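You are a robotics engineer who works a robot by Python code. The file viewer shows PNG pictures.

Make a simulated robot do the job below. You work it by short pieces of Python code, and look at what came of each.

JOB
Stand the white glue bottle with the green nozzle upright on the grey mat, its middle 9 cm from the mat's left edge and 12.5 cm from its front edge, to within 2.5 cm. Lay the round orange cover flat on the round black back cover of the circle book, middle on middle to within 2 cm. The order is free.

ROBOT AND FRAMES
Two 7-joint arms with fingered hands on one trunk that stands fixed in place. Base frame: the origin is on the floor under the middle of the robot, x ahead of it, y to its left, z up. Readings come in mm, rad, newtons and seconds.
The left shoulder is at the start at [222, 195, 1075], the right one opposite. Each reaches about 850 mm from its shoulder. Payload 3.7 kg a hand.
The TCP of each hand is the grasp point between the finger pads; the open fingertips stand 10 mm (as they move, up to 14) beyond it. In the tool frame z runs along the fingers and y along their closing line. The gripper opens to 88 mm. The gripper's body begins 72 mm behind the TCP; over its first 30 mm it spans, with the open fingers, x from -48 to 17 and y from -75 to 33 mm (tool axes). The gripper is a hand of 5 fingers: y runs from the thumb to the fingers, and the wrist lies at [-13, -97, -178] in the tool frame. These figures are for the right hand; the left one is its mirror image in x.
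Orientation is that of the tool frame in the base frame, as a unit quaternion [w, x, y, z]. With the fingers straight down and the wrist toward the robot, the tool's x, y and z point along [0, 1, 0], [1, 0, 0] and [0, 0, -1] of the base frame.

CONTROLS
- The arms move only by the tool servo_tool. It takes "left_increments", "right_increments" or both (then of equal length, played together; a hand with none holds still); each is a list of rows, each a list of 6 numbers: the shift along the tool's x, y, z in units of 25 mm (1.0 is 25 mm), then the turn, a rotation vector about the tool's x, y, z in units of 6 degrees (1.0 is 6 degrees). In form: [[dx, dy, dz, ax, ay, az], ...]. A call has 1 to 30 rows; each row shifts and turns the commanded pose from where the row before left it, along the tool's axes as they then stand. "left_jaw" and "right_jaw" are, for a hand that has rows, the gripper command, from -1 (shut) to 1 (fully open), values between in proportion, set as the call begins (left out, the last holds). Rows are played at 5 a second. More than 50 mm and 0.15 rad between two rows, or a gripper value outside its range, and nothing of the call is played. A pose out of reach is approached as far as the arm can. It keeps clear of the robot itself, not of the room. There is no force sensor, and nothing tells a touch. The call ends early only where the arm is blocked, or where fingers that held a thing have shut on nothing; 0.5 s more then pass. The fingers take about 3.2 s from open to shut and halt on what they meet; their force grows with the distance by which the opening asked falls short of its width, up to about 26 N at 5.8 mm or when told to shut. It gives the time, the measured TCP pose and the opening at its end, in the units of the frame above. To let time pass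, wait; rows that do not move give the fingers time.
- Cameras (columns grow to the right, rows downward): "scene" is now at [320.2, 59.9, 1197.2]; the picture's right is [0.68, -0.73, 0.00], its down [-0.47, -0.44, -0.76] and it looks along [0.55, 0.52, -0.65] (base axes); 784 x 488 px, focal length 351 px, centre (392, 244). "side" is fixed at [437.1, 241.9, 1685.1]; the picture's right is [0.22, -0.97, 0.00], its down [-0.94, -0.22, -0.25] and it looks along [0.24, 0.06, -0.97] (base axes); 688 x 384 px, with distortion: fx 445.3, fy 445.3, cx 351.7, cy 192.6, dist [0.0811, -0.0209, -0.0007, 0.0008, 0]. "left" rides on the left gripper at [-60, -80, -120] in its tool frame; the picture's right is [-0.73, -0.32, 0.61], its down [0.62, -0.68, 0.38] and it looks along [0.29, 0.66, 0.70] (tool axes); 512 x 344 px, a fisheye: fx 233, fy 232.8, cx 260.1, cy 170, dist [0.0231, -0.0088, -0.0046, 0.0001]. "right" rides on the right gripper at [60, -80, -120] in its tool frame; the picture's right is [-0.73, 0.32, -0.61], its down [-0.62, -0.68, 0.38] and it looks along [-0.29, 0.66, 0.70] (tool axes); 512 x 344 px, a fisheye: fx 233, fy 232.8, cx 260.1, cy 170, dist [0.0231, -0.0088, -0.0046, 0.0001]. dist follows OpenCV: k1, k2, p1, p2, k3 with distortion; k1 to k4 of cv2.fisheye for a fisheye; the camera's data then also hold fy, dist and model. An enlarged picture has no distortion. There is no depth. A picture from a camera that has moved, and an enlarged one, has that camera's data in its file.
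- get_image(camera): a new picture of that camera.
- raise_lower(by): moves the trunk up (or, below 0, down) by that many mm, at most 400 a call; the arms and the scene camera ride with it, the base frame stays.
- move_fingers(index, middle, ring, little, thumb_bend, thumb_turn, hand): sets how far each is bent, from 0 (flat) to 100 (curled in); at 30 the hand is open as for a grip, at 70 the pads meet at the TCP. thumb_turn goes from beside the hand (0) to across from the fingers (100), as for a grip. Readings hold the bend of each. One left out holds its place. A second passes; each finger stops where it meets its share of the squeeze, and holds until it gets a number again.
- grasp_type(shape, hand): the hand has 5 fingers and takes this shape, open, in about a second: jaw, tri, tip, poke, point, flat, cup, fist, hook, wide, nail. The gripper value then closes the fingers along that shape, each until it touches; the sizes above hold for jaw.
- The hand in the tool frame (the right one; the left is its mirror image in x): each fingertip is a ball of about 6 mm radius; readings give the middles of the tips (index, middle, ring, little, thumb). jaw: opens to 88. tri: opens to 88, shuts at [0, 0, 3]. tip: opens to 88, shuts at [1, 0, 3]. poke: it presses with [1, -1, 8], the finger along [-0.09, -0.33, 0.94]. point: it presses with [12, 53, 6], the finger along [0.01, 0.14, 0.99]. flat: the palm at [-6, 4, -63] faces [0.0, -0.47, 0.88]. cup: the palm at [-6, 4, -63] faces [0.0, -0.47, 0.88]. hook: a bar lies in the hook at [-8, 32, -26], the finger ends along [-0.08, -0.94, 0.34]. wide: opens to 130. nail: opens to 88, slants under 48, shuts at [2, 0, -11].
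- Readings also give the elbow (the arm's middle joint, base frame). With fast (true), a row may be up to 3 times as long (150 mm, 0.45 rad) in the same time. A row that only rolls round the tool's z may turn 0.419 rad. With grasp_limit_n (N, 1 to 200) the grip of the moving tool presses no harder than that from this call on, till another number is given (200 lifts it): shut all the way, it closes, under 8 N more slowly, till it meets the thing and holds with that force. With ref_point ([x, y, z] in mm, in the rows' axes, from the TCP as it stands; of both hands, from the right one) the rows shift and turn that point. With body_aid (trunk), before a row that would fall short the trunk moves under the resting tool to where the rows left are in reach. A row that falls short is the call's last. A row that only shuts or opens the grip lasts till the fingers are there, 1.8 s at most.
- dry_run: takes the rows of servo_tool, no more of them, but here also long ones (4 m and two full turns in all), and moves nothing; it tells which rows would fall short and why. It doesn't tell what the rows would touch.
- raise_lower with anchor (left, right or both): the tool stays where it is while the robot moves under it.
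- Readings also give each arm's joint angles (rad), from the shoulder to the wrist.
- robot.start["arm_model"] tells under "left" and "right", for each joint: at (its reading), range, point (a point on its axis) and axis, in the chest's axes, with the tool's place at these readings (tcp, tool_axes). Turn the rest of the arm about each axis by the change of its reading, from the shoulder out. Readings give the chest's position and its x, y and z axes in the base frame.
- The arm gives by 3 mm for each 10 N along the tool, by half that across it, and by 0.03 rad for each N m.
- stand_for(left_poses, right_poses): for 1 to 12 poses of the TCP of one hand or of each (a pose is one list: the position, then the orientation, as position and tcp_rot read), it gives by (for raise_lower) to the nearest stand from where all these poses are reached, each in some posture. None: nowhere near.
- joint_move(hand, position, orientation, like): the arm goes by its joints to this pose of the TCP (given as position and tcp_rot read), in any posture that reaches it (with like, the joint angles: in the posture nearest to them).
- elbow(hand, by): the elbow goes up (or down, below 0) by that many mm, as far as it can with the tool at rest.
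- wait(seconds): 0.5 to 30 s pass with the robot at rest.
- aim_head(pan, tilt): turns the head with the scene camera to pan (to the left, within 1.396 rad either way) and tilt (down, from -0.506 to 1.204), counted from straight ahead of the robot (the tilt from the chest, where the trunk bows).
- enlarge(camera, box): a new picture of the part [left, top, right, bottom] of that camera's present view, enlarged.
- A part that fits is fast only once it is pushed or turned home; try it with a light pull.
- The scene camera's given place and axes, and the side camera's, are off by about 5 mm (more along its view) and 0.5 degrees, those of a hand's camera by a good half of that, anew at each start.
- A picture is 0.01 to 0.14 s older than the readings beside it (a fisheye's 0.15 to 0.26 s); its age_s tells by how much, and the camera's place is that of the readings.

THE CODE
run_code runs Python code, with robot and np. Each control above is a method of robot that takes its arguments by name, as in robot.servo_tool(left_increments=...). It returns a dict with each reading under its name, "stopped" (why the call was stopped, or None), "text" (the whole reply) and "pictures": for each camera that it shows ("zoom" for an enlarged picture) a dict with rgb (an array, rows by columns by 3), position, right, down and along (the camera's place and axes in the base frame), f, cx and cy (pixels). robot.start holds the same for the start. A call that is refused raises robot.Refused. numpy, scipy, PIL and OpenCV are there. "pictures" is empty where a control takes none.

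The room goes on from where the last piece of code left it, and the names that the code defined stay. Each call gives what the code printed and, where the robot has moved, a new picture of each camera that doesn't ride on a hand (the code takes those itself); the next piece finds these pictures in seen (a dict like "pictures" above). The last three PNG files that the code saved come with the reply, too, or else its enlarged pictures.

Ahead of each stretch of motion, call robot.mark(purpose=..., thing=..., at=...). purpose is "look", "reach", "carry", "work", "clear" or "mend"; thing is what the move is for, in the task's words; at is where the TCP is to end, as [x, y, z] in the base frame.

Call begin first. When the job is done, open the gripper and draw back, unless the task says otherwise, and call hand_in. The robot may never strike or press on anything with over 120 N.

Request:
begin()

```text
The code runs in /workdir/runs/start0.
t: 0.0
left_position: [412.1, 461.9, 1027.8]
left_tcp_rot: [0.0, 0.707, 0.707, 0.0]
left_opening: 87.5
left_shape: jaw
left_bend: [30.0, 30.0, 30.0, 30.0, 30.0, 97.0]
left_fingertips: [[-4.5, 48.5, 1.3], [8.9, 49.8, 3.6], [22.2, 49.9, -0.2], [35.7, 48.0, -16.9], [-0.2, -50.2, 1.5]]
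left_joint angles: [0.056, 1.021, 1.545, 2.286, 1.614, -1.901, 0.175]
left_elbow: [141.1, 493.5, 948.5]
right_position: [553.4, 34.9, 1036.2]
right_tcp_rot: [0.0, 0.707, 0.707, 0.0]
right_opening: 87.8
right_shape: jaw
right_bend: [30.0, 30.0, 30.0, 30.0, 30.0, 97.0]
right_fingertips: [[5.8, 49.4, 2.3], [-9.3, 49.6, 3.9], [-22.8, 49.7, 0.6], [-36.2, 47.3, -16.6], [0.5, -50.4, 1.4]]
right_joint angles: [2.334, 0.284, -1.206, 2.189, -1.88, 2.004, -1.396]
right_elbow: [544.7, -260.1, 1129.9]
trunk travel left (down, up): [-103.0, 313.0]
chest position: [206.2, -1.1, 1085.3]
chest axes: [[0.8096, 0.0003, -0.5869], [-0.0004, 1.0, 0.0], [0.5869, 0.0002, 0.8096]]
head pan, tilt: [0.752, 0.709]
at 0 s; pictures: scene, side
```

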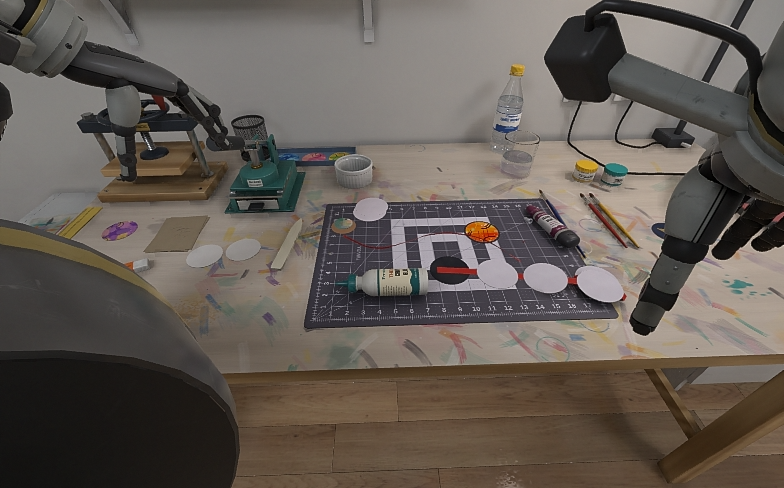

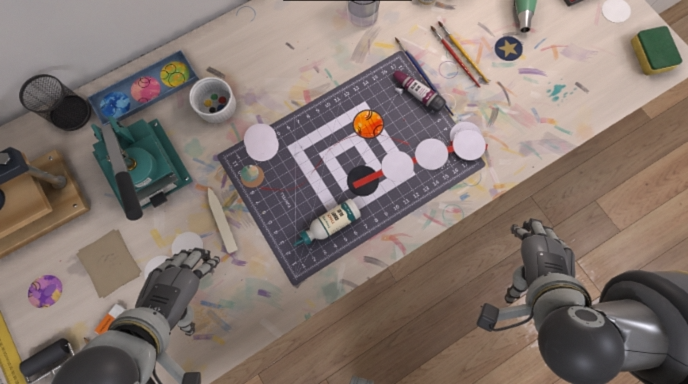

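```python
import json
print(robot.start.keys())
for k,v in robot.start['pictures'].items():
    print(k,{a:b for a,b in v.items() if a!='rgb'})
print(robot.start['arm_model'])
from PIL import Image
a=robot.enlarge(camera='scene',box=[290,180,640,340])
b=robot.enlarge(camera='side',box=[200,30,510,300])
c=robot.enlarge(camera='scene',box=[420,205,540,300])
for r in (a,b,c):
    print(r['text']); print({k:(v if k!='rgb' else v.shape) for k,v in r['pictures']['zoom'].items()})
```

```text
dict_keys(['stopped', 'text', 't', 'left_position', 'left_tcp_rot', 'left_opening', 'left_shape', 'left_bend', 'left_fingertips', 'left_joint angles', 'left_elbow', 'right_position', 'right_tcp_rot', 'right_opening', 'right_shape', 'right_bend', 'right_fingertips', 'right_joint angles', 'right_elbow', 'trunk travel left (down, up)', 'chest position', 'chest axes', 'head pan, tilt', 'pictures', 'arm_model'])
scene {'position': array([ 320.2,   59.9, 1197.2]), 'right': array([ 0.6841, -0.7294,  0.    ]), 'down': array([-0.4743, -0.4448, -0.7597]), 'along': array([ 0.5541,  0.5197, -0.6503]), 'f': 350.7, 'cx': 392.0, 'cy': 244.0, 'age_s': 0.041}
right {'position': array([ 474.1,   95. , 1154.7]), 'right': array([ 0.3238, -0.7263,  0.6063]), 'down': array([-0.6827, -0.6229, -0.3818]), 'along': array([ 0.655 , -0.2904, -0.6977]), 'f': 233.0, 'cx': 260.1, 'cy': 170.0, 'fy': 232.8, 'dist': array([ 0.0231, -0.0088, -0.0046,  0.0001]), 'model': 'fisheye', 'age_s': 0.176}
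left {'position': array([ 331.1,  400.1, 1146.8]), 'right': array([-0.3217, -0.7258, -0.6081]), 'down': array([-0.6825,  0.6229, -0.3823]), 'along': array([ 0.6563,  0.2921, -0.6957]), 'f': 233.0, 'cx': 260.1, 'cy': 170.0, 'fy': 232.8, 'dist': array([ 0.0231, -0.0088, -0.0046,  0.0001]), 'model': 'fisheye', 'age_s': 0.201}
side {'position': array([ 437.1,  241.9, 1685.1]), 'right': array([ 0.2242, -0.9745,  0.    ]), 'down': array([-0.9433, -0.217 , -0.2512]), 'along': array([ 0.2448,  0.0563, -0.9679]), 'f': 445.3, 'cx': 351.7, 'cy': 192.6, 'fy': 445.3, 'dist': array([ 0.0811, -0.0209, -0.0007,  0.0008,  0.    ]), 'model': 'radial', 'age_s': 0.059}
{'left': {'at': [0.0562, 1.02067, 1.54514, 2.28551, 1.61426, -1.90031, 0.17453], 'range': [[-1.15192, 2.96706], [-0.40143, 2.56563], [-2.56563, 2.56563], [0.03491, 2.51327], [-2.86234, 2.86234], [-2.00713, 2.00713], [-3.00197, 3.00197]], 'point': [[20.0, 125.0, 0.0], [20.0, 195.0, 0.0], [22.9, 280.1, -52.1], [29.1, 494.4, -148.1], [25.8, 507.8, -46.3], [18.3, 473.6, 159.7], [70.8, 473.6, 143.5]], 'axis': [[0.0, -1.0, 0.0], [0.9984, 0.0, 0.0562], [-0.0294, -0.8525, 0.5219], [0.9993, -0.0134, 0.0343], [0.0361, 0.1641, -0.9858], [-0.0511, -0.9848, -0.1658], [-0.956, 0.0002, 0.2934]], 'slides': [False, False, False, False, False, False, False], 'tcp': [201.1, 460.9, 72.5], 'tool_axes': [[0.0001, 1.0, -0.0002], [0.8096, 0.0, 0.5869], [0.5869, -0.0002, -0.8096]]}, 'right': {'at': [2.33385, 0.28501, -1.20655, 2.18934, -1.87972, 2.00451, -1.39696], 'range': [[-1.15192, 2.96706], [-0.40143, 2.56563], [-2.56563, 2.56563], [0.03491, 2.51327], [-2.86234, 2.86234], [-2.00713, 2.00713], [-3.00197, 3.00197]], 'point': [[20.0, -125.0, 0.0], [20.0, -195.0, 0.0], [89.2, -223.1, 66.2], [249.1, -261.7, 233.9], [221.1, -165.1, 255.1], [127.5, 21.5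, 249.5], [180.0, 21.6, 233.4]], 'axis': [[0.0, -1.0, 0.0], [0.6911, 0.0, -0.7227], [0.6936, -0.2812, 0.6632], [-0.7182, -0.3419, 0.6061], [-0.4481, 0.8936, -0.0269], [-0.2889, -0.1731, -0.9416], [0.956, 0.0003, -0.2934]], 'slides': [False, False, False, False, False, False, False], 'tcp': [310.3, 34.2, 162.4], 'tool_axes': [[-0.0003, 1.0, -0.0001], [0.8096, 0.0003, 0.5869], [0.5869, 0.0001, -0.8096]]}}
2.24 times; it has an f, cx and cy of its own
{'position': array([ 320.2,   59.9, 1197.2]), 'right': array([ 0.6841, -0.7294,  0.    ]), 'down': array([-0.4743, -0.4448, -0.7597]), 'along': array([ 0.5541,  0.5197, -0.6503]), 'f': 785.5, 'cx': 228.5, 'cy': 208.2, 'age_s': 0.041, 'rgb': (488, 784, 3)}
1.43 times; it has an f, cx and cy of its own
{'position': array([ 437.1,  241.9, 1685.1]), 'right': array([ 0.2242, -0.9745,  0.    ]), 'down': array([-0.9433, -0.217 , -0.2512]), 'along': array([ 0.2448,  0.0563, -0.9679]), 'f': 635.5, 'cx': 339.5, 'cy': 229.5, 'age_s': 0.059, 'rgb': (382, 688, 3)}
5.14 times; it has an f, cx and cy of its own
{'position': array([ 320.2,   59.9, 1197.2]), 'right': array([ 0.6841, -0.7294,  0.    ]), 'down': array([-0.4743, -0.4448, -0.7597]), 'along': array([ 0.5541,  0.5197, -0.6503]), 'f': 1801.3, 'cx': -60.0, 'cy': 200.3, 'age_s': 0.041, 'rgb': (488, 784, 3)}
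at 0 s; pictures: 002_zoom.png, 003_zoom.png, 004_zoom.png
```

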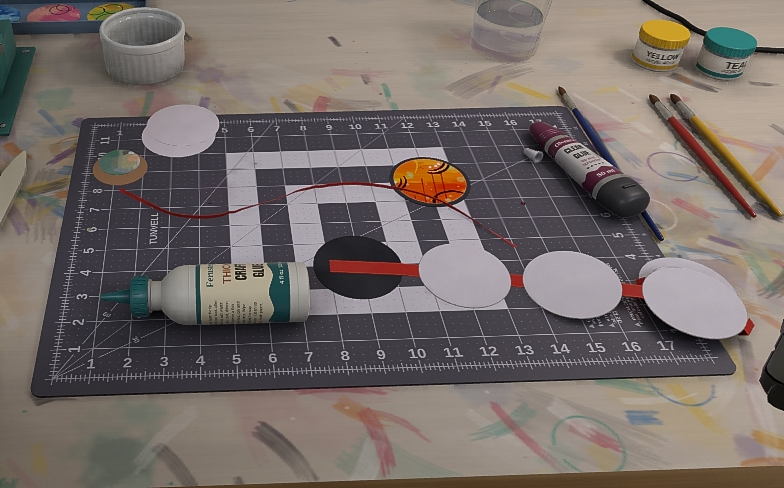

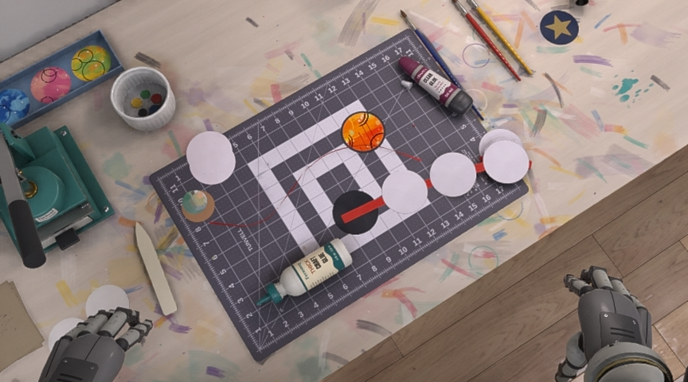

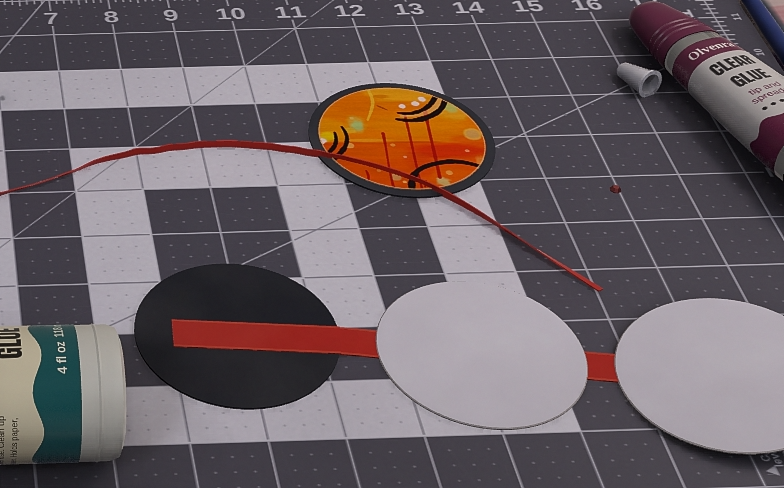

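```python
a=robot.enlarge(camera='scene',box=[450,210,525,255])
b=robot.enlarge(camera='side',box=[325,95,415,160])
c=robot.enlarge(camera='scene',box=[320,205,450,305])
for r in (a,b,c):
    print(r['text']); print({k:(v if k!='rgb' else v.shape) for k,v in r['pictures']['zoom'].items()})
```

```text
10.45 times; it has an f, cx and cy of its own
{'position': array([ 320.2,   59.9, 1197.2]), 'right': array([ 0.6841, -0.7294,  0.    ]), 'down': array([-0.4743, -0.4448, -0.7597]), 'along': array([ 0.5541,  0.5197, -0.6503]), 'f': 3665.5, 'cx': -606.3, 'cy': 364.2, 'age_s': 0.041, 'rgb': (488, 784, 3)}
5.91 times; it has an f, cx and cy of its own
{'position': array([ 437.1,  241.9, 1685.1]), 'right': array([ 0.2242, -0.9745,  0.    ]), 'down': array([-0.9433, -0.217 , -0.2512]), 'along': array([ 0.2448,  0.0563, -0.9679]), 'f': 2632.1, 'cx': 236.1, 'cy': 574.4, 'age_s': 0.059, 'rgb': (382, 688, 3)}
4.88 times; it has an f, cx and cy of its own
{'position': array([ 320.2,   59.9, 1197.2]), 'right': array([ 0.6841, -0.7294,  0.    ]), 'down': array([-0.4743, -0.4448, -0.7597]), 'along': array([ 0.5541,  0.5197, -0.6503]), 'f': 1711.2, 'cx': 426.2, 'cy': 190.3, 'age_s': 0.041, 'rgb': (488, 784, 3)}
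at 0 s; pictures: 005_zoom.png, 006_zoom.png, 007_zoom.png
```

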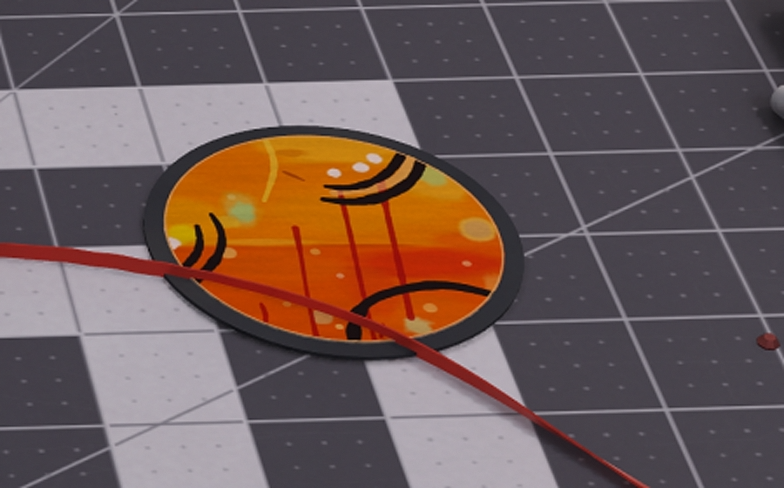

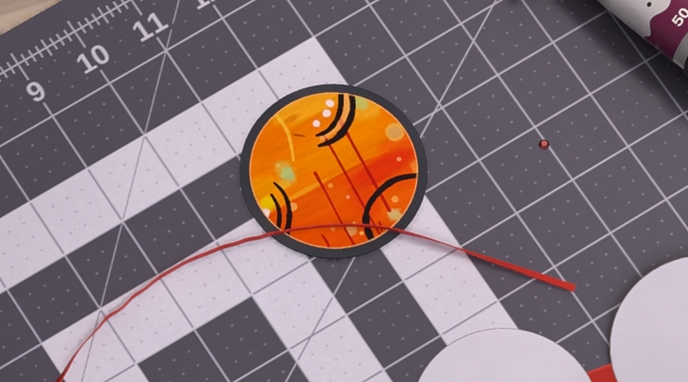

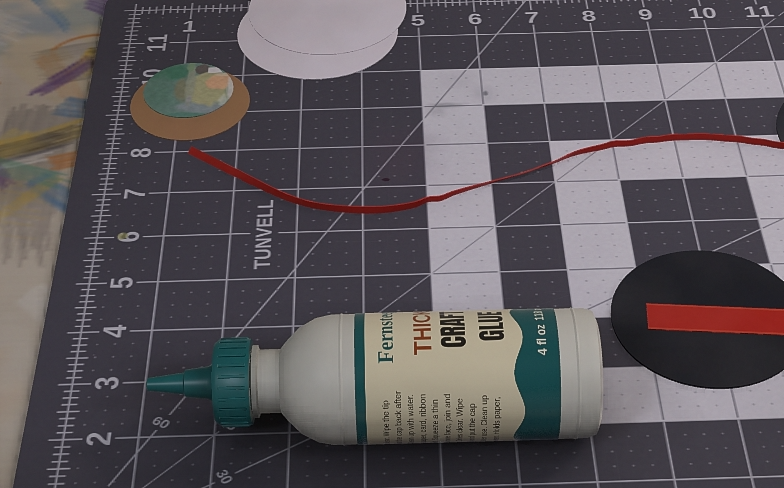

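```python
import cv2
from scipy.spatial.transform import Rotation as Rot
from PIL import ImageDraw
def camR(p): return np.array([p['right'],p['down'],p['along']]).T
def Kmat(p): return np.array([[p['f'],0,p['cx']],[0,p.get('fy',p['f']),p['cy']],[0,0,1.]])
def ray(p,u,v):
    pt=np.array([[[u,v]]],float)
    m=p.get('model')
    if m=='fisheye': x,y=cv2.fisheye.undistortPoints(pt,Kmat(p),np.array(p['dist'],float))[0,0]
    elif m=='radial': x,y=cv2.undistortPoints(pt,Kmat(p),np.array(p['dist'],float))[0,0]
    else: x,y=(u-p['cx'])/p['f'],(v-p['cy'])/p['f']
    d=camR(p)@np.array([x,y,1]); return np.array(p['position'],float),d/np.linalg.norm(d)
def onz(p,u,v,z):
    o,d=ray(p,u,v); return o+d*(z-o[2])/d[2]
def proj(p,P):
    P=np.atleast_2d(np.array(P,float)); Q=(P-p['position'])@camR(p)
    m=p.get('model')
    if m=='fisheye': uv=cv2.fisheye.projectPoints(Q.reshape(-1,1,3),np.zeros(3),np.zeros(3),Kmat(p),np.array(p['dist'],float))[0]
    elif m=='radial': uv=cv2.projectPoints(Q.reshape(-1,1,3),np.zeros(3),np.zeros(3),Kmat(p),np.array(p['dist'],float))[0]
    else: uv=np.c_[Q[:,0]/Q[:,2]*p['f']+p['cx'],Q[:,1]/Q[:,2]*p['f']+p['cy']]
    return uv.reshape(-1,2)
def tri(*rays):
    A=np.zeros((3,3));b=np.zeros(3)
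    for o,d in rays:
        M=np.eye(3)-np.outer(d,d);A+=M;b+=M@o
    P=np.linalg.solve(A,b)
    return P,[float(np.linalg.norm((np.eye(3)-np.outer(d,d))@(P-o))) for o,d in rays]
def zoom(cam,box): return robot.enlarge(camera=cam,box=[int(x) for x in box])['pictures']['zoom']
def save(p,name):
    Image.fromarray(p['rgb'] if isinstance(p,dict) else p).save(name)
np.set_printoptions(precision=3,suppress=True,linewidth=160)
S0=robot.start['pictures']['scene'];D0=robot.start['pictures']['side']
cs={'FL':(305,328),'FR':(619,318),'BR':(543,199),'BL':(327,204)}
cd={'FL':(296,286),'FR':(487,166),'BR':(404,50),'BL':(217,157)}
ZS={};ZD={}
tiles=[]
for k in cs:
    u,v=cs[k]; ZS[k]=zoom('scene',[u-40,v-25,u+40,v+25])
    u,v=cd[k]; ZD[k]=zoom('side',[u-45,v-25,u+45,v+25])
    print(k,tri(ray(S0,*cs[k]),ray(D0,*cd[k])))
save(np.vstack([np.hstack([ZS['BL']['rgb'],ZS['BR']['rgb']]),np.hstack([ZS['FL']['rgb'],ZS['FR']['rgb']])]),'cs.png')
save(np.vstack([np.hstack([ZD['BL']['rgb'],ZD['BR']['rgb']]),np.hstack([ZD['FL']['rgb'],ZD['FR']['rgb']])]),'cd.png')
save(np.hstack([robot.start['pictures']['left']['rgb'],robot.start['pictures']['right']['rgb']]),'hands.png')
```

```text
FL (array([455.522, 359.056, 778.773]), [0.9391979191130907, 0.9391979191130292])
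FR (array([786.118,  32.213, 778.125]), [3.99466898133399, 3.9946689813340295])
BR (array([1019.154,  257.667,  774.41 ]), [4.143369217065808, 4.143369217065904])
BL (array([681.826, 593.59 , 771.802]), [2.047733340401089, 2.0477333404009856])
at 0 s; pictures: cs.png, cd.png, hands.png
```

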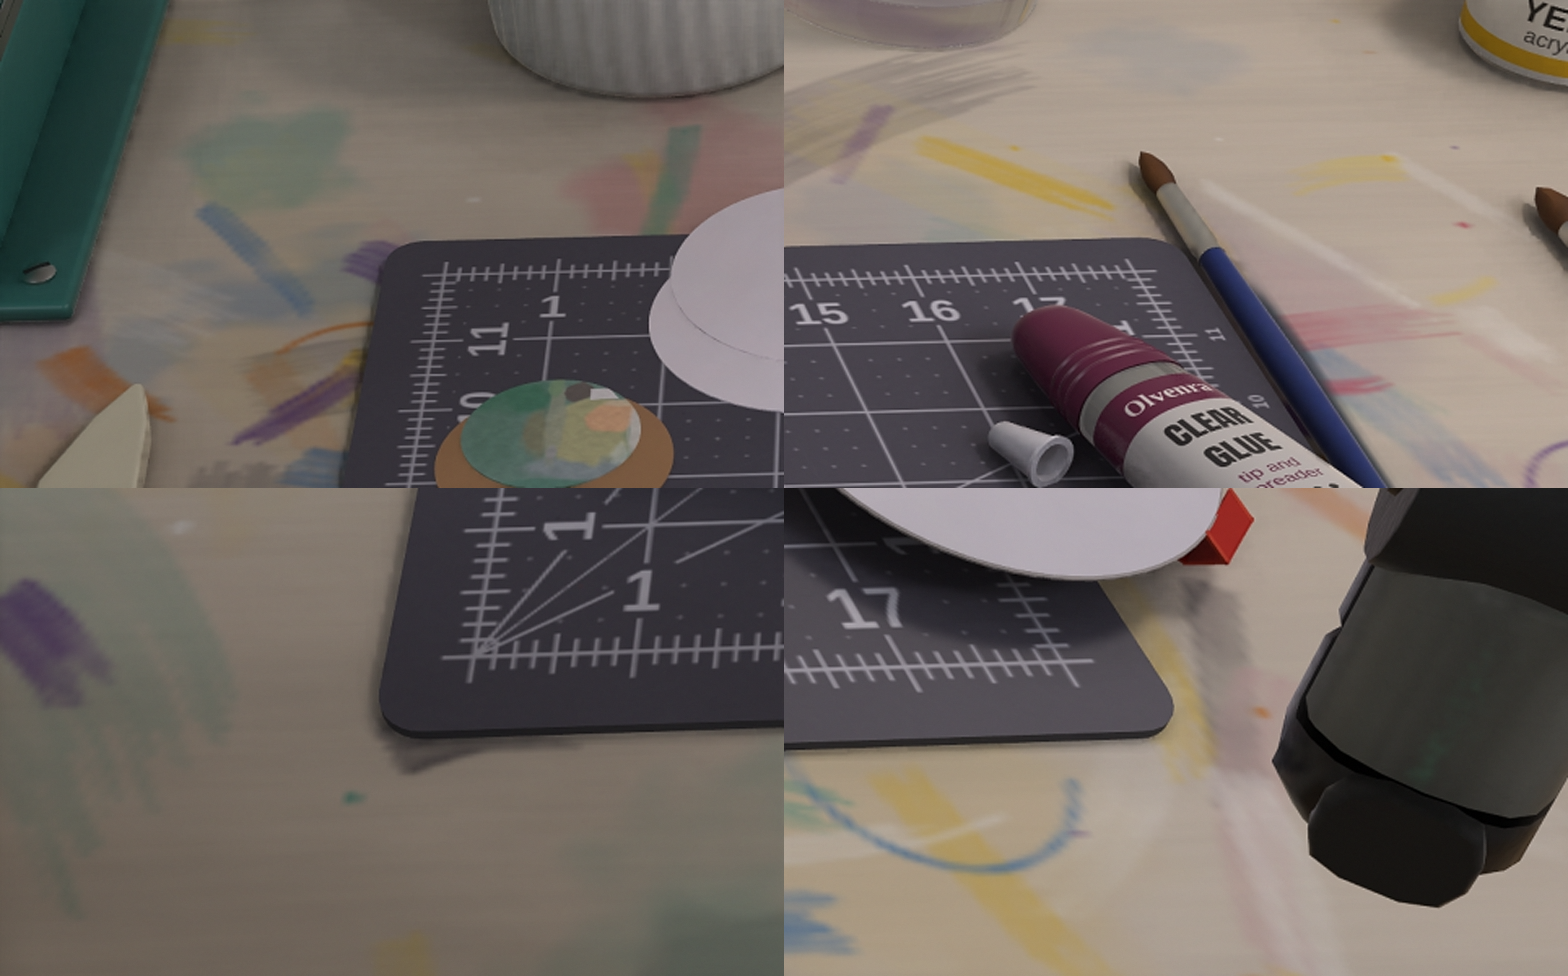

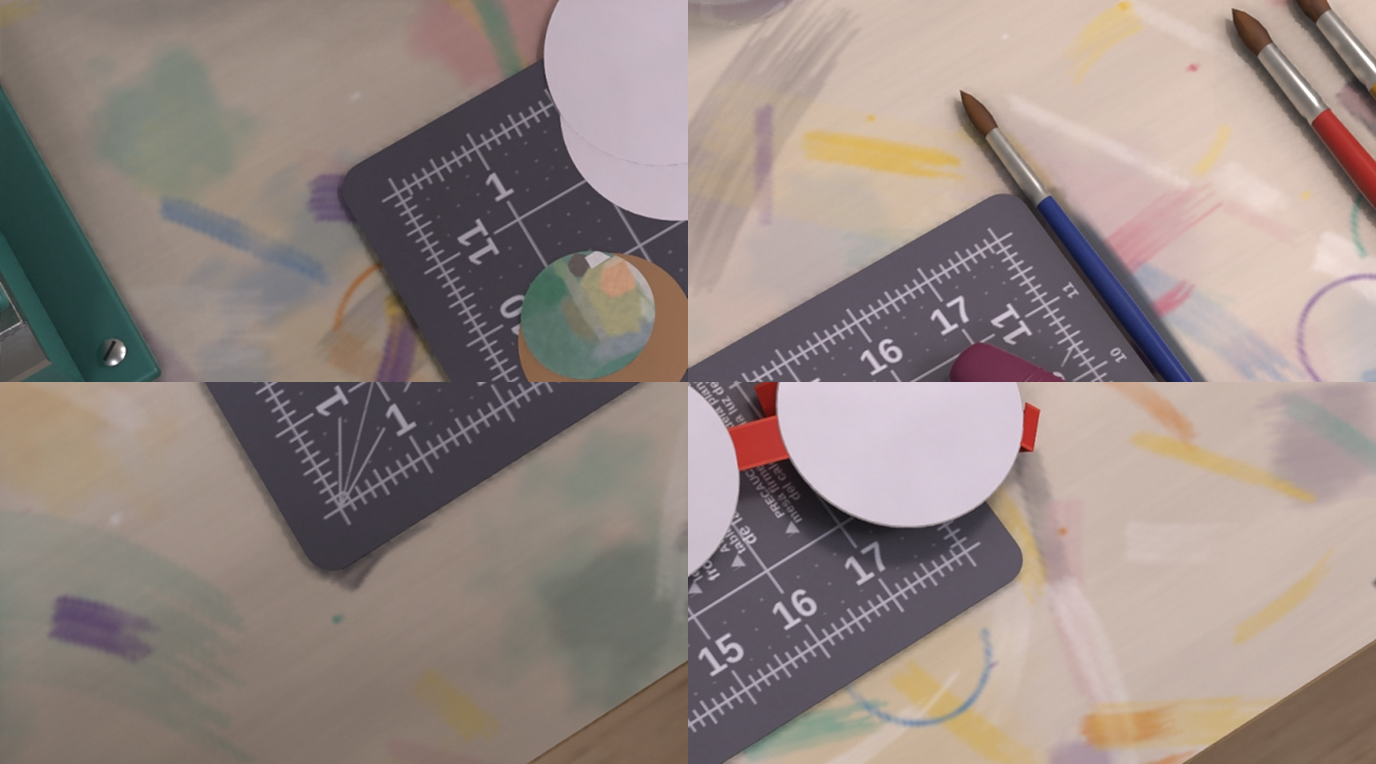

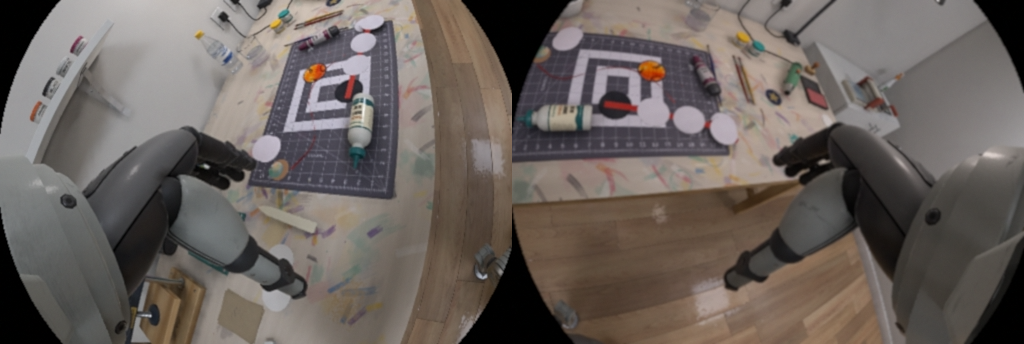

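```python
gs={'BL':(444,274),'BR':(1137-784,271),'FL':(476,657-488),'FR':(1060-784,662-488)}
gd={'BL':(396,192),'BR':(1000-688,238),'FL':(339,507-382),'FR':(964-688,553-382)}
G={}
for k in gs:
    G[k],e=tri(ray(ZS[k],*gs[k]),ray(ZD[k],*gd[k]));print(k,G[k],e)
for a,b in (('FL','FR'),('BL','BR'),('FL','BL'),('FR','BR')): print(a,b,np.linalg.norm(G[a]-G[b]))
zl=zoom('left',[240,10,420,210]); zr=zoom('right',[0,20,240,170])
print({k:v for k,v in zl.items() if k!='rgb'},zl['rgb'].shape)
print({k:v for k,v in zr.items() if k!='rgb'})
```

```text
BL [685.638 580.166 768.315] [1.5415743030761933, 1.5415743030761575]
BR [1003.57   261.702  772.826] [1.7369691762670263, 1.7369691762670896]
FL [472.842 364.535 774.606] [2.0143860260527577, 2.0143860260526405]
FR [788.395  50.751 777.235] [2.7369084972162288, 2.7369084972162105]
FL FR 445.01857525866603
BL BR 450.022699763085
FL BL 303.0151444274848
FR BR 301.3641517625114
{'position': array([ 331.1,  400.1, 1146.8]), 'right': array([-0.322, -0.726, -0.608]), 'down': array([-0.682,  0.623, -0.382]), 'along': array([ 0.656,  0.292, -0.696]), 'f': 420.1, 'cx': 64.8, 'cy': 425.7, 'age_s': 0.201} (512, 512, 3)
{'position': array([ 474.1,   95. , 1154.7]), 'right': array([ 0.324, -0.726,  0.606]), 'down': array([-0.683, -0.623, -0.382]), 'along': array([ 0.655, -0.29 , -0.698]), 'f': 238.8, 'cx': 511.8, 'cy': 511.8, 'age_s': 0.176}
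at 0 s; pictures: 016_zoom.png, 017_zoom.png
```

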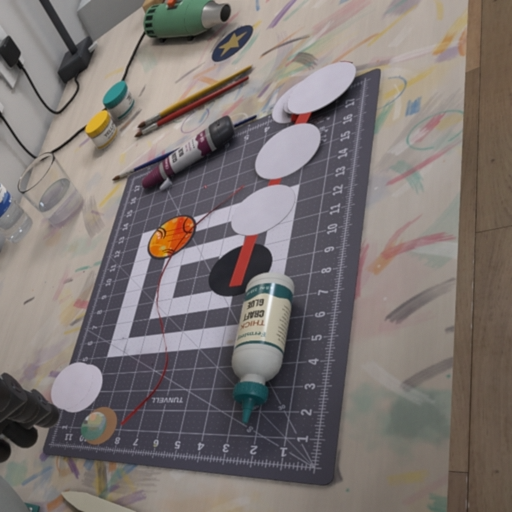

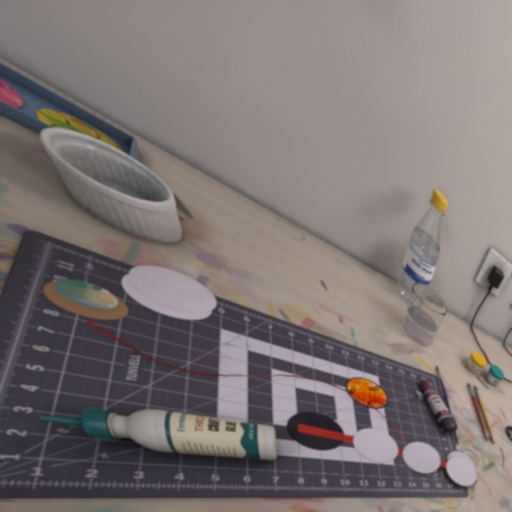

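```python
gxy={'FL':(0,0),'FR':(18,0),'BR':(18,12),'BL':(0,12)}
zs=zoom('scene',[295,185,635,340]); zd=zoom('side',[205,40,500,295])
def conv(pa,uv,pb):
    o,d=ray(pa,*uv); return proj(pb,o+500*d)[0]
PPU=60
def rect(p,H):  # H: grid->pixel
    A=np.array([[1/PPU,0,-1],[0,-1/PPU,13],[0,0,1]])
    return cv2.warpPerspective(p['rgb'],H@A,(20*PPU,14*PPU),flags=cv2.INTER_CUBIC|cv2.WARP_INVERSE_MAP)
src=np.float32([gxy[k] for k in gxy])
Hs=cv2.getPerspectiveTransform(src,np.float32([conv(ZS[k],gs[k],zs) for k in gxy]))
Hd=cv2.getPerspectiveTransform(src,np.float32([conv(ZD[k],gd[k],zd) for k in gxy]))
Hl=cv2.getPerspectiveTransform(src,np.float32([proj(zl,G[k])[0] for k in gxy]))
Hr=cv2.getPerspectiveTransform(src,np.float32([proj(zr,G[k])[0] for k in gxy]))
RS,RD,RL,RR=rect(zs,Hs),rect(zd,Hd),rect(zl,Hl),rect(zr,Hr)
save(cv2.resize(np.vstack([np.hstack([RS,RD]),np.hstack([RL,RR])]),None,fx=.65,fy=.65,interpolation=cv2.INTER_AREA),'rect.png')
```

```text
at 0 s; pictures: rect.png
```

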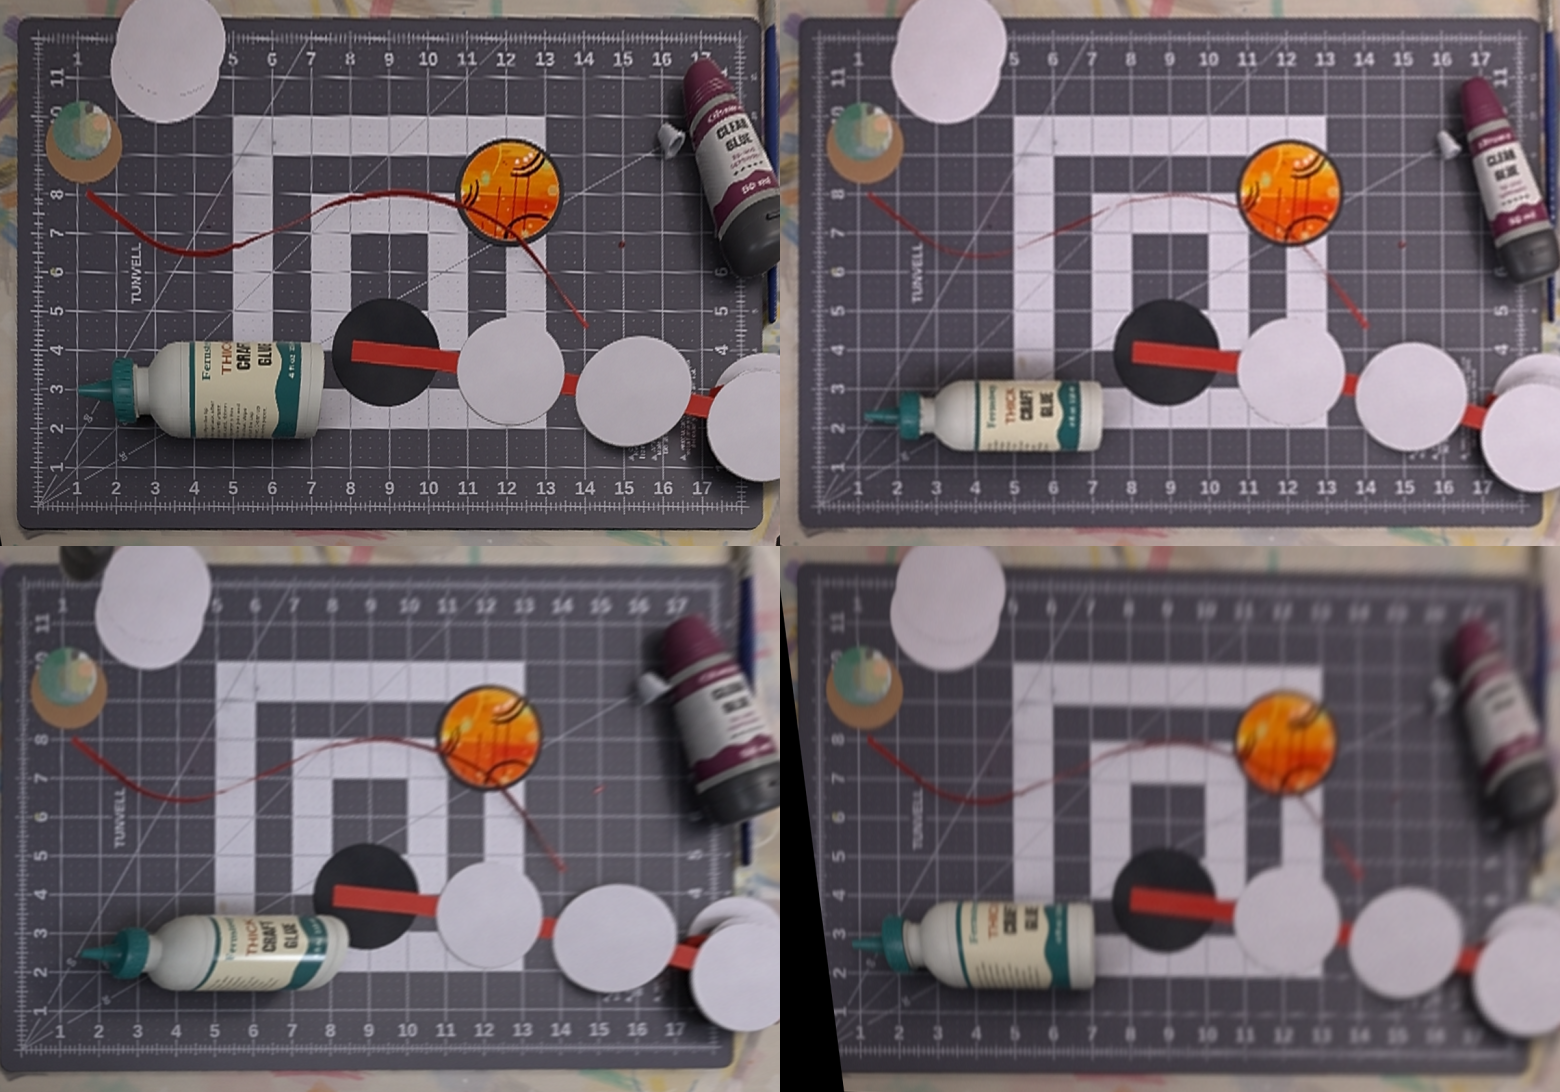

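```python
from scipy.optimize import least_squares
def gray(im): return cv2.cvtColor(im,cv2.COLOR_RGB2GRAY).astype(np.float32)
REF=gray(RD)
pts=[(1,1),(3,0.6),(5,0.6),(8,1),(10,1),(12,1),(14,0.7),(1,5),(2.5,5.5),(1,7),(5,10),(6,9),(7,11),(9,11),(11,11),(13,11),(15,11),(13,10),(8,7),(10,7),(7,6),(5,6),(14,9),(15,7),(4,8),(9,9.5)]
def match(p,H,pts=pts,rad=35,half=34,thr=0.7):
    im=gray(rect(p,H));out=[]
    for gx,gy in pts:
        u=int(round((gx+1)*PPU));v=int(round((13-gy)*PPU))
        T=REF[v-half:v+half+1,u-half:u+half+1]
        W=im[v-half-rad:v+half+rad+1,u-half-rad:u+half+rad+1]
        if W.shape!=(2*(half+rad)+1,)*2: continue
        r=cv2.matchTemplate(W,T,cv2.TM_CCOEFF_NORMED);_,m,_,(x,y)=cv2.minMaxLoc(r)
        if m<thr or not(0<x<2*rad and 0<y<2*rad): continue
        dx=.5*(r[y,x-1]-r[y,x+1])/(r[y,x-1]-2*r[y,x]+r[y,x+1]);dy=.5*(r[y-1,x]-r[y+1,x])/(r[y-1,x]-2*r[y,x]+r[y+1,x])
        g=np.array([gx+(x+dx-rad)/PPU,gy-(y+dy-rad)/PPU,1]);q=H@g
        out.append((gx,gy,q[0]/q[2],q[1]/q[2]))
    out=np.array(out)
    H2,mask=cv2.findHomography(out[:,:2],out[:,2:],cv2.RANSAC,1.5)
    return out[mask.ravel()>0],H2
obs={}
for n,p,H in (('scene',zs,Hs),('side',zd,Hd),('left',zl,Hl),('right',zr,Hr)):
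    o,H2=match(p,H);o,H2=match(p,H2,rad=10);obs[n]=(p,o,H2);print(n,len(o))
def adj(p,e):
    # error e in camera axes: shift(3), rot(3)
    R=camR(p);U,_,Vt=np.linalg.svd(R);R=U@Vt
    q=dict(p);q['position']=np.array(p['position'])+R@e[:3];R2=R@Rot.from_rotvec(e[3:]).as_matrix()
    q['right'],q['down'],q['along']=R2.T;return q
def g2w(m,g):
    g=np.atleast_2d(g);c,s=np.cos(m[3]),np.sin(m[3])
    return np.c_[m[0]+m[4]*(c*g[:,0]-s*g[:,1]),m[1]+m[4]*(s*g[:,0]+c*g[:,1]),np.full(len(g),m[2])]
names=['scene','side','left','right']
sig={'scene':(4,4,6,.007),'side':(4,4,6,.007),'left':(2.5,2.5,3.5,.005),'right':(2.5,2.5,3.5,.005)}
OBS=[(n,)+obs[n][:2] for n in names]
def solve(OBS,scale=None):
    def res(x):
        m=x[:5];r=[]
        for i,n in enumerate(names):
            e=x[5+6*i:11+6*i];s=sig[n];r+=list(e/np.array([s[0],s[1],s[2],s[3],s[3],s[3]]))
        for n,p,o in OBS:
            i=names.index(n);e=x[5+6*i:11+6*i]
            r+=list((proj(adj(p,e),g2w(m,o[:,:2]))-o[:,2:]).ravel()/0.6)
        if scale: r.append((m[4]-scale)/0.01)
        return np.array(r)
    s=least_squares(res,np.r_[472,364,773,-0.78,25,np.zeros(24)],x_scale='jac')
    cov=np.linalg.inv(s.jac.T@s.jac)
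    print('cost',s.cost,'mat',s.x[:5],'sd',np.sqrt(np.diag(cov))[:5])
    return s.x[:5],{n:s.x[5+6*i:11+6*i] for i,n in enumerate(names)}
for sc in (25.4,25,None):
    M,E=solve(OBS,sc);print(E)
```

```text
scene 25
side 26
left 26
right 26
cost 6.330268589523434 mat [471.969 373.638 760.478  -0.782  25.4  ] sd [1.902 1.719 1.939 0.003 0.01 ]
{'scene': array([ 1.383,  2.628, -5.643, -0.001, -0.008,  0.005]), 'side': array([-1.643, -1.978,  2.255, -0.   , -0.005, -0.   ]), 'left': array([-0.656, -0.13 ,  2.709,  0.002,  0.002,  0.003]), 'right': array([ 0.296,  0.675, -2.582,  0.001,  0.002, -0.004])}
cost 7.544343293140573 mat [470.295 371.306 767.709  -0.782  25.001] sd [1.898 1.714 1.936 0.003 0.01 ]
{'scene': array([ 0.06 ,  0.91 , -4.058, -0.001, -0.008,  0.005]), 'side': array([-1.666, -0.957,  8.357, -0.002, -0.005, -0.001]), 'left': array([ 0.352, -2.311,  1.643,  0.002,  0.002,  0.003]), 'right': array([-0.898,  0.248, -4.706,  0.001,  0.001, -0.004])}
cost 6.28141581978668 mat [471.693 373.254 761.669  -0.782  25.334] sd [2.097 2.11  4.271 0.003 0.21 ]
{'scene': array([ 1.166,  2.346, -5.383, -0.001, -0.008,  0.005]), 'side': array([-1.647, -1.813,  3.257, -0.001, -0.005, -0.   ]), 'left': array([-0.49 , -0.488,  2.534,  0.002,  0.002,  0.003]), 'right': array([ 0.101,  0.606, -2.931,  0.001,  0.002, -0.004])}
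at 0 s; pictures: none, as the robot has not moved
```

```python
def w2g(P,m=None):
    m=M if m is None else m
    P=np.atleast_2d(P);c,s=np.cos(m[3]),np.sin(m[3]);d=P[:,:2]-m[:2]
    return np.c_[(c*d[:,0]+s*d[:,1])/m[4],(-s*d[:,0]+c*d[:,1])/m[4],P[:,2]-m[2]]
def rectz(p,g0,g1,ppu,h=0):
    w=int((g1[0]-g0[0])*ppu);hh=int((g1[1]-g0[1])*ppu)
    uu,vv=np.meshgrid(np.arange(w),np.arange(hh))
    P=g2w(M,np.c_[g0[0]+uu.ravel()/ppu,g1[1]-vv.ravel()/ppu]);P[:,2]+=h
    uv=proj(p,P).astype(np.float32).reshape(hh,w,2)
    return cv2.remap(p['rgb'],uv[...,0],uv[...,1],cv2.INTER_CUBIC)
bs=adj(zoom('scene',[325,245,445,320]),E['scene']);bd=adj(zoom('side',[275,188,385,256]),E['side'])
os_=adj(zoom('scene',[440,207,525,260]),E['scene']);od=adj(zoom('side',[320,95,420,160]),E['side'])
save(bs,'bs.png');save(bd,'bd.png')
save(np.hstack([rectz(os_,(9.5,5.5),(14.5,10),150),rectz(od,(9.5,5.5),(14.5,10),150)]),'or.png')
```

```text
at 0 s; pictures: bs.png, bd.png, or.png
```

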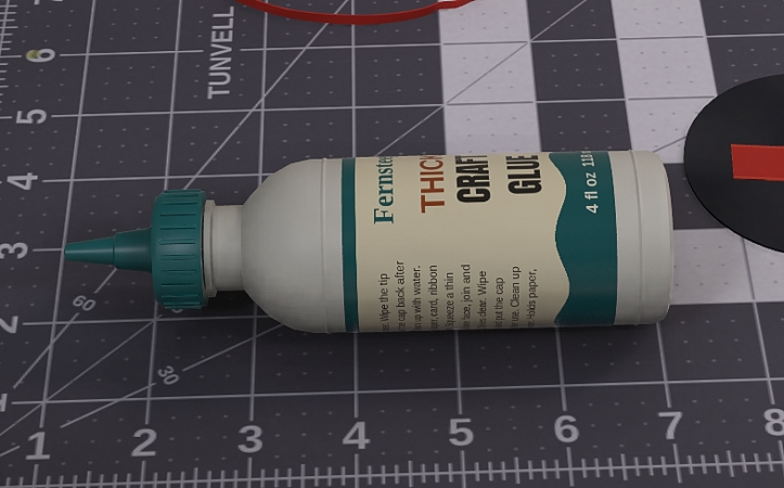

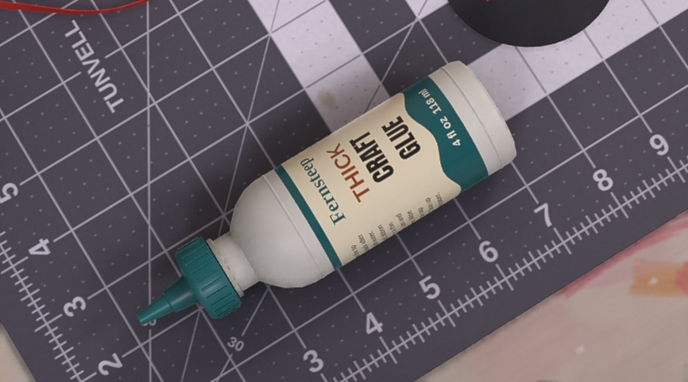

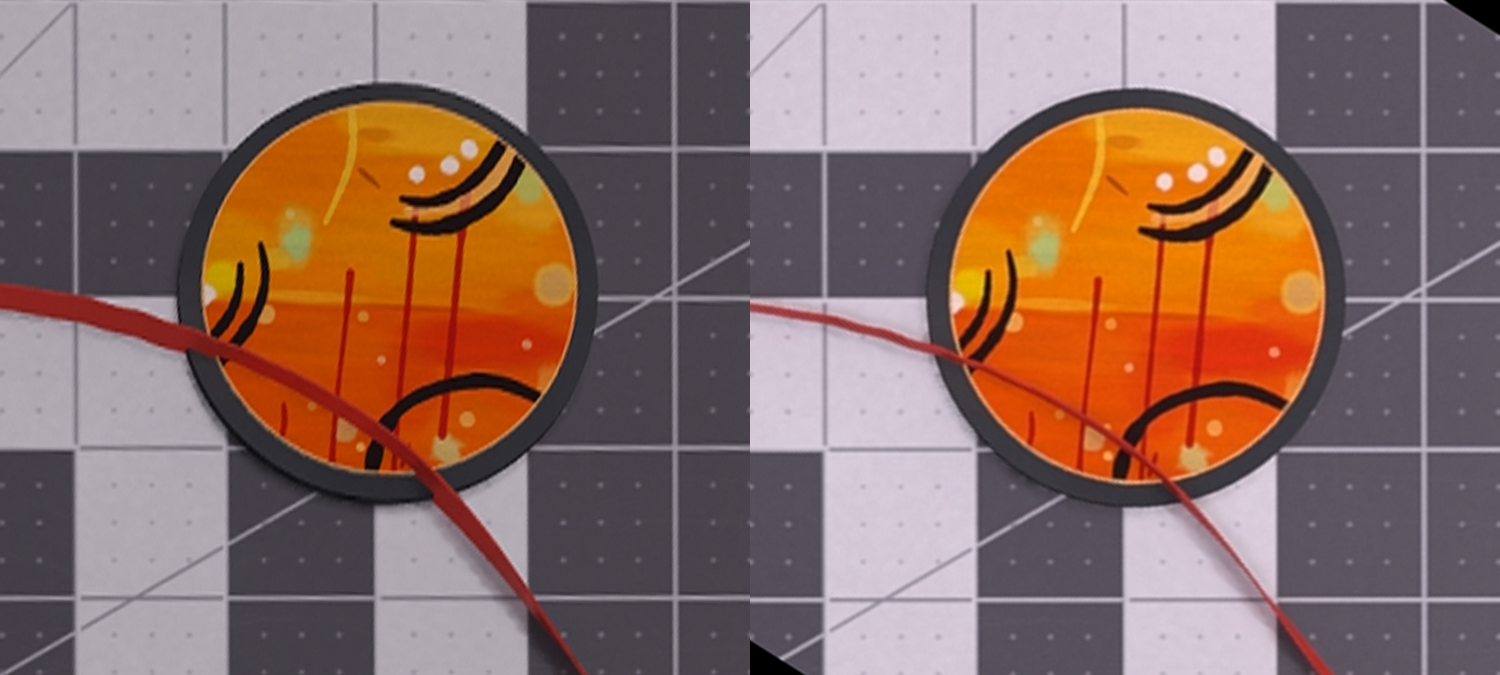

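```python
a=zoom('scene',[80,60,280,190]);b=zoom('scene',[600,170,784,345]);c=zoom('right',[190,110,370,300])
tip,e=tri(ray(bs,64,250),ray(bd,141,319));print(tip,w2g(tip),e)
for nm,uv in (('b1',(460,61)),('b2',(516,156)),('s1',(276,166)),('s2',(340,268))):
    print(nm,w2g(onz(bd,*uv,M[2]+22)))
for nm,uv in (('b1',(662,152)),('b2',(668,321)),('s1',(350,158)),('s2',(352,333))):
    print(nm,w2g(onz(bs,*uv,M[2]+22)))
```

```text
[532.136 389.817 784.887] [[ 1.232  2.145 23.219]] [0.40055579890921955, 0.4005557989089574]
b1 [[ 7.081  2.938 22.   ]]
b2 [[ 7.015  1.313 22.   ]]
s1 [[ 4.009  3.032 22.   ]]
s2 [[ 4.018  1.276 22.   ]]
b1 [[ 7.183  3.302 22.   ]]
b2 [[ 6.999  1.042 22.   ]]
s1 [[ 4.004  3.346 22.   ]]
s2 [[ 4.016  1.013 22.   ]]
at 0 s; pictures: 024_zoom.png, 025_zoom.png, 026_zoom.png
```

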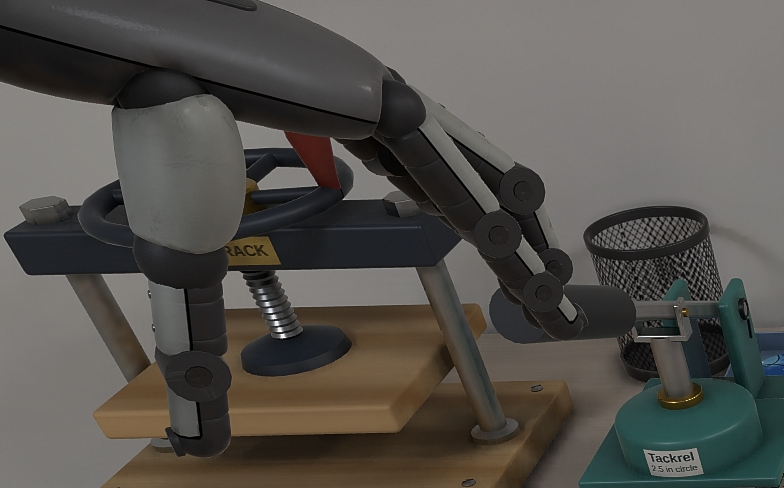

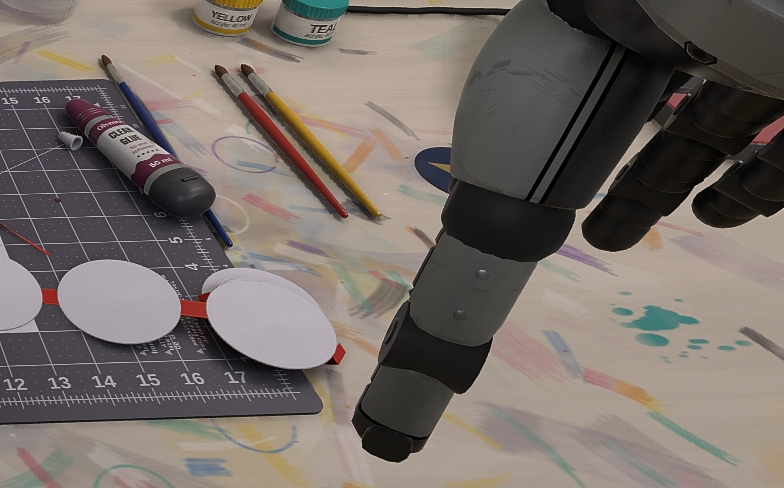

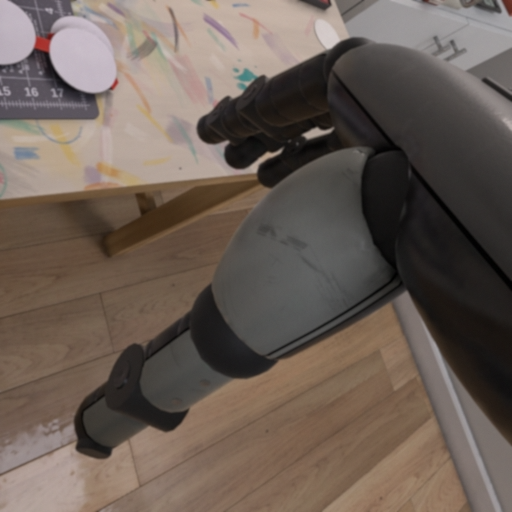

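```python
a=zoom('scene',[105,150,160,186]);b=zoom('scene',[195,120,250,156]);c=zoom('scene',[615,290,690,340])
L=robot.start
def Rq(q): return Rot.from_quat([q[1],q[2],q[3],q[0]]).as_matrix()
def qR(R): 
    x,y,z,w=Rot.from_matrix(R).as_quat();return [w,x,y,z]
def tipsw(r,h): return np.array(r[h+'_position'])+np.array(r[h+'_fingertips'])@Rq(r[h+'_tcp_rot']).T
print(proj(adj(a,E['scene']),tipsw(L,'left')[4]),proj(adj(b,E['scene']),tipsw(L,'left')[:2]),proj(adj(c,E['scene']),tipsw(L,'right')[4]),a['f'],b['f'],c['f'])
```

```text
[[341.811 321.405]] [[417.744 313.198]
 [366.792 288.473]] [[326.996 314.405]] 4753.4 4753.4 3422.4
at 0 s; pictures: 027_zoom.png, 028_zoom.png, 029_zoom.png
```

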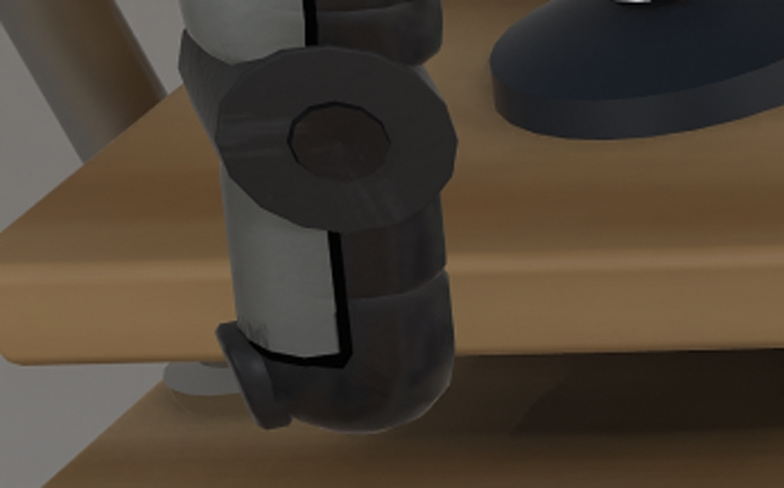

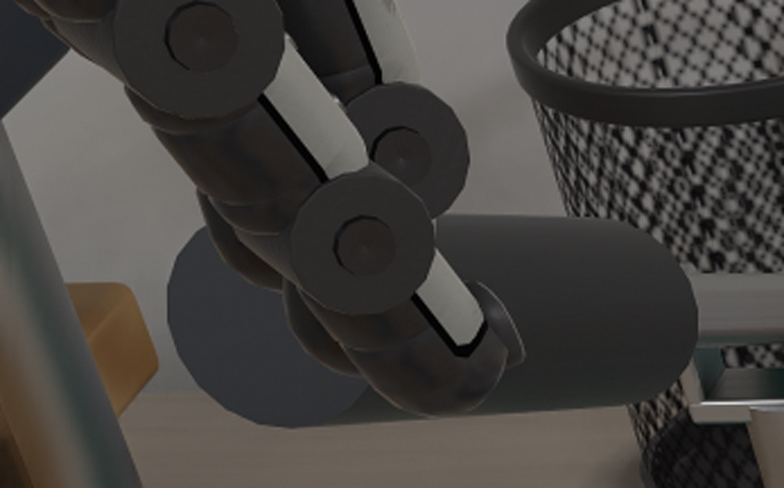

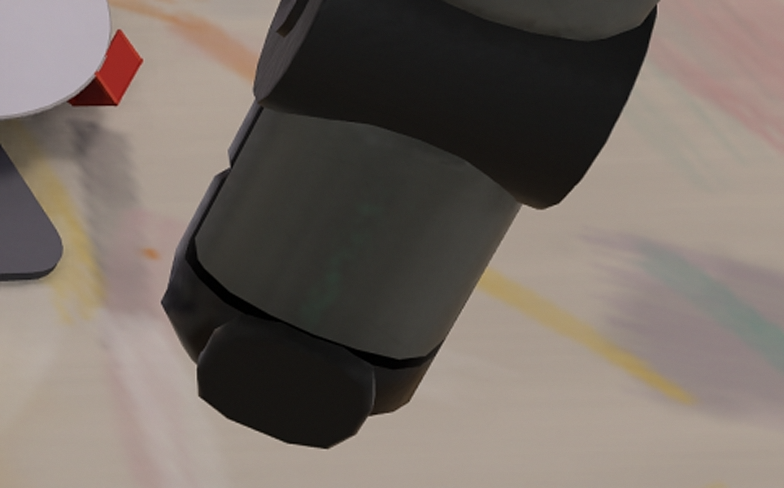

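```python
a=zoom('scene',[458,224,502,251])
mX=np.array([np.cos(M[3]),np.sin(M[3]),0]);mY=np.array([-np.sin(M[3]),np.cos(M[3]),0]);UP=np.array([0,0,1.])
def Rdown(yaw):
    y=np.array([np.cos(np.radians(yaw)),np.sin(np.radians(yaw)),0]);z=-UP;return np.c_[np.cross(y,z),y,z]
def Rside(az):  # right hand, x up, z along azimuth
    z=np.array([np.cos(np.radians(az)),np.sin(np.radians(az)),0]);return np.c_[UP,np.cross(z,UP),z]
def pose(P,R): return [float(x) for x in list(P)+qR(R)]
CO=g2w(M,[12.07,8.02])[0];CB=g2w(M,[8.9,3.93])[0];BG=g2w(M,[4.5,2.15])[0];BT=g2w(M,[3.0,4.36])[0]
print(CO,CB,BG,BT)
for yaw in (-70,-55,-45,-20,0,15,45):
    print('cover',yaw,robot.stand_for(left_poses=[pose(CO+[0,0,5],Rdown(yaw)),pose(CO+[0,0,50],Rdown(yaw))])['text'])
print('grasp',robot.stand_for(right_poses=[pose(BG+[0,0,20],Rdown(45)),pose(BG+[0,0,100],Rdown(45))])['text'])
for az in (45,60,75,90,105,120,135):
    print('place',az,robot.stand_for(right_poses=[pose(BT+[0,0,66],Rside(az)),pose(BT+[0,0,100],Rside(az))])['text'])
```

```text
[831.818 301.877 761.669] [701.818 284.972 761.669] [590.957 331.545 761.669] [603.459 398.047 761.669]
cover -70 by: None
cover -55 by: 0.0
cover -45 by: 0.0
cover -20 by: 0.0
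cover 0 by: 0.0
cover 15 by: 0.0
cover 45 by: 0.0
grasp by: 0.0
place 45 by: None
place 60 by: None
place 75 by: -100.0
place 90 by: -100.0
place 105 by: -100.0
place 120 by: -100.0
place 135 by: -100.0
at 0 s; pictures: scene, side, 030_zoom.png
```

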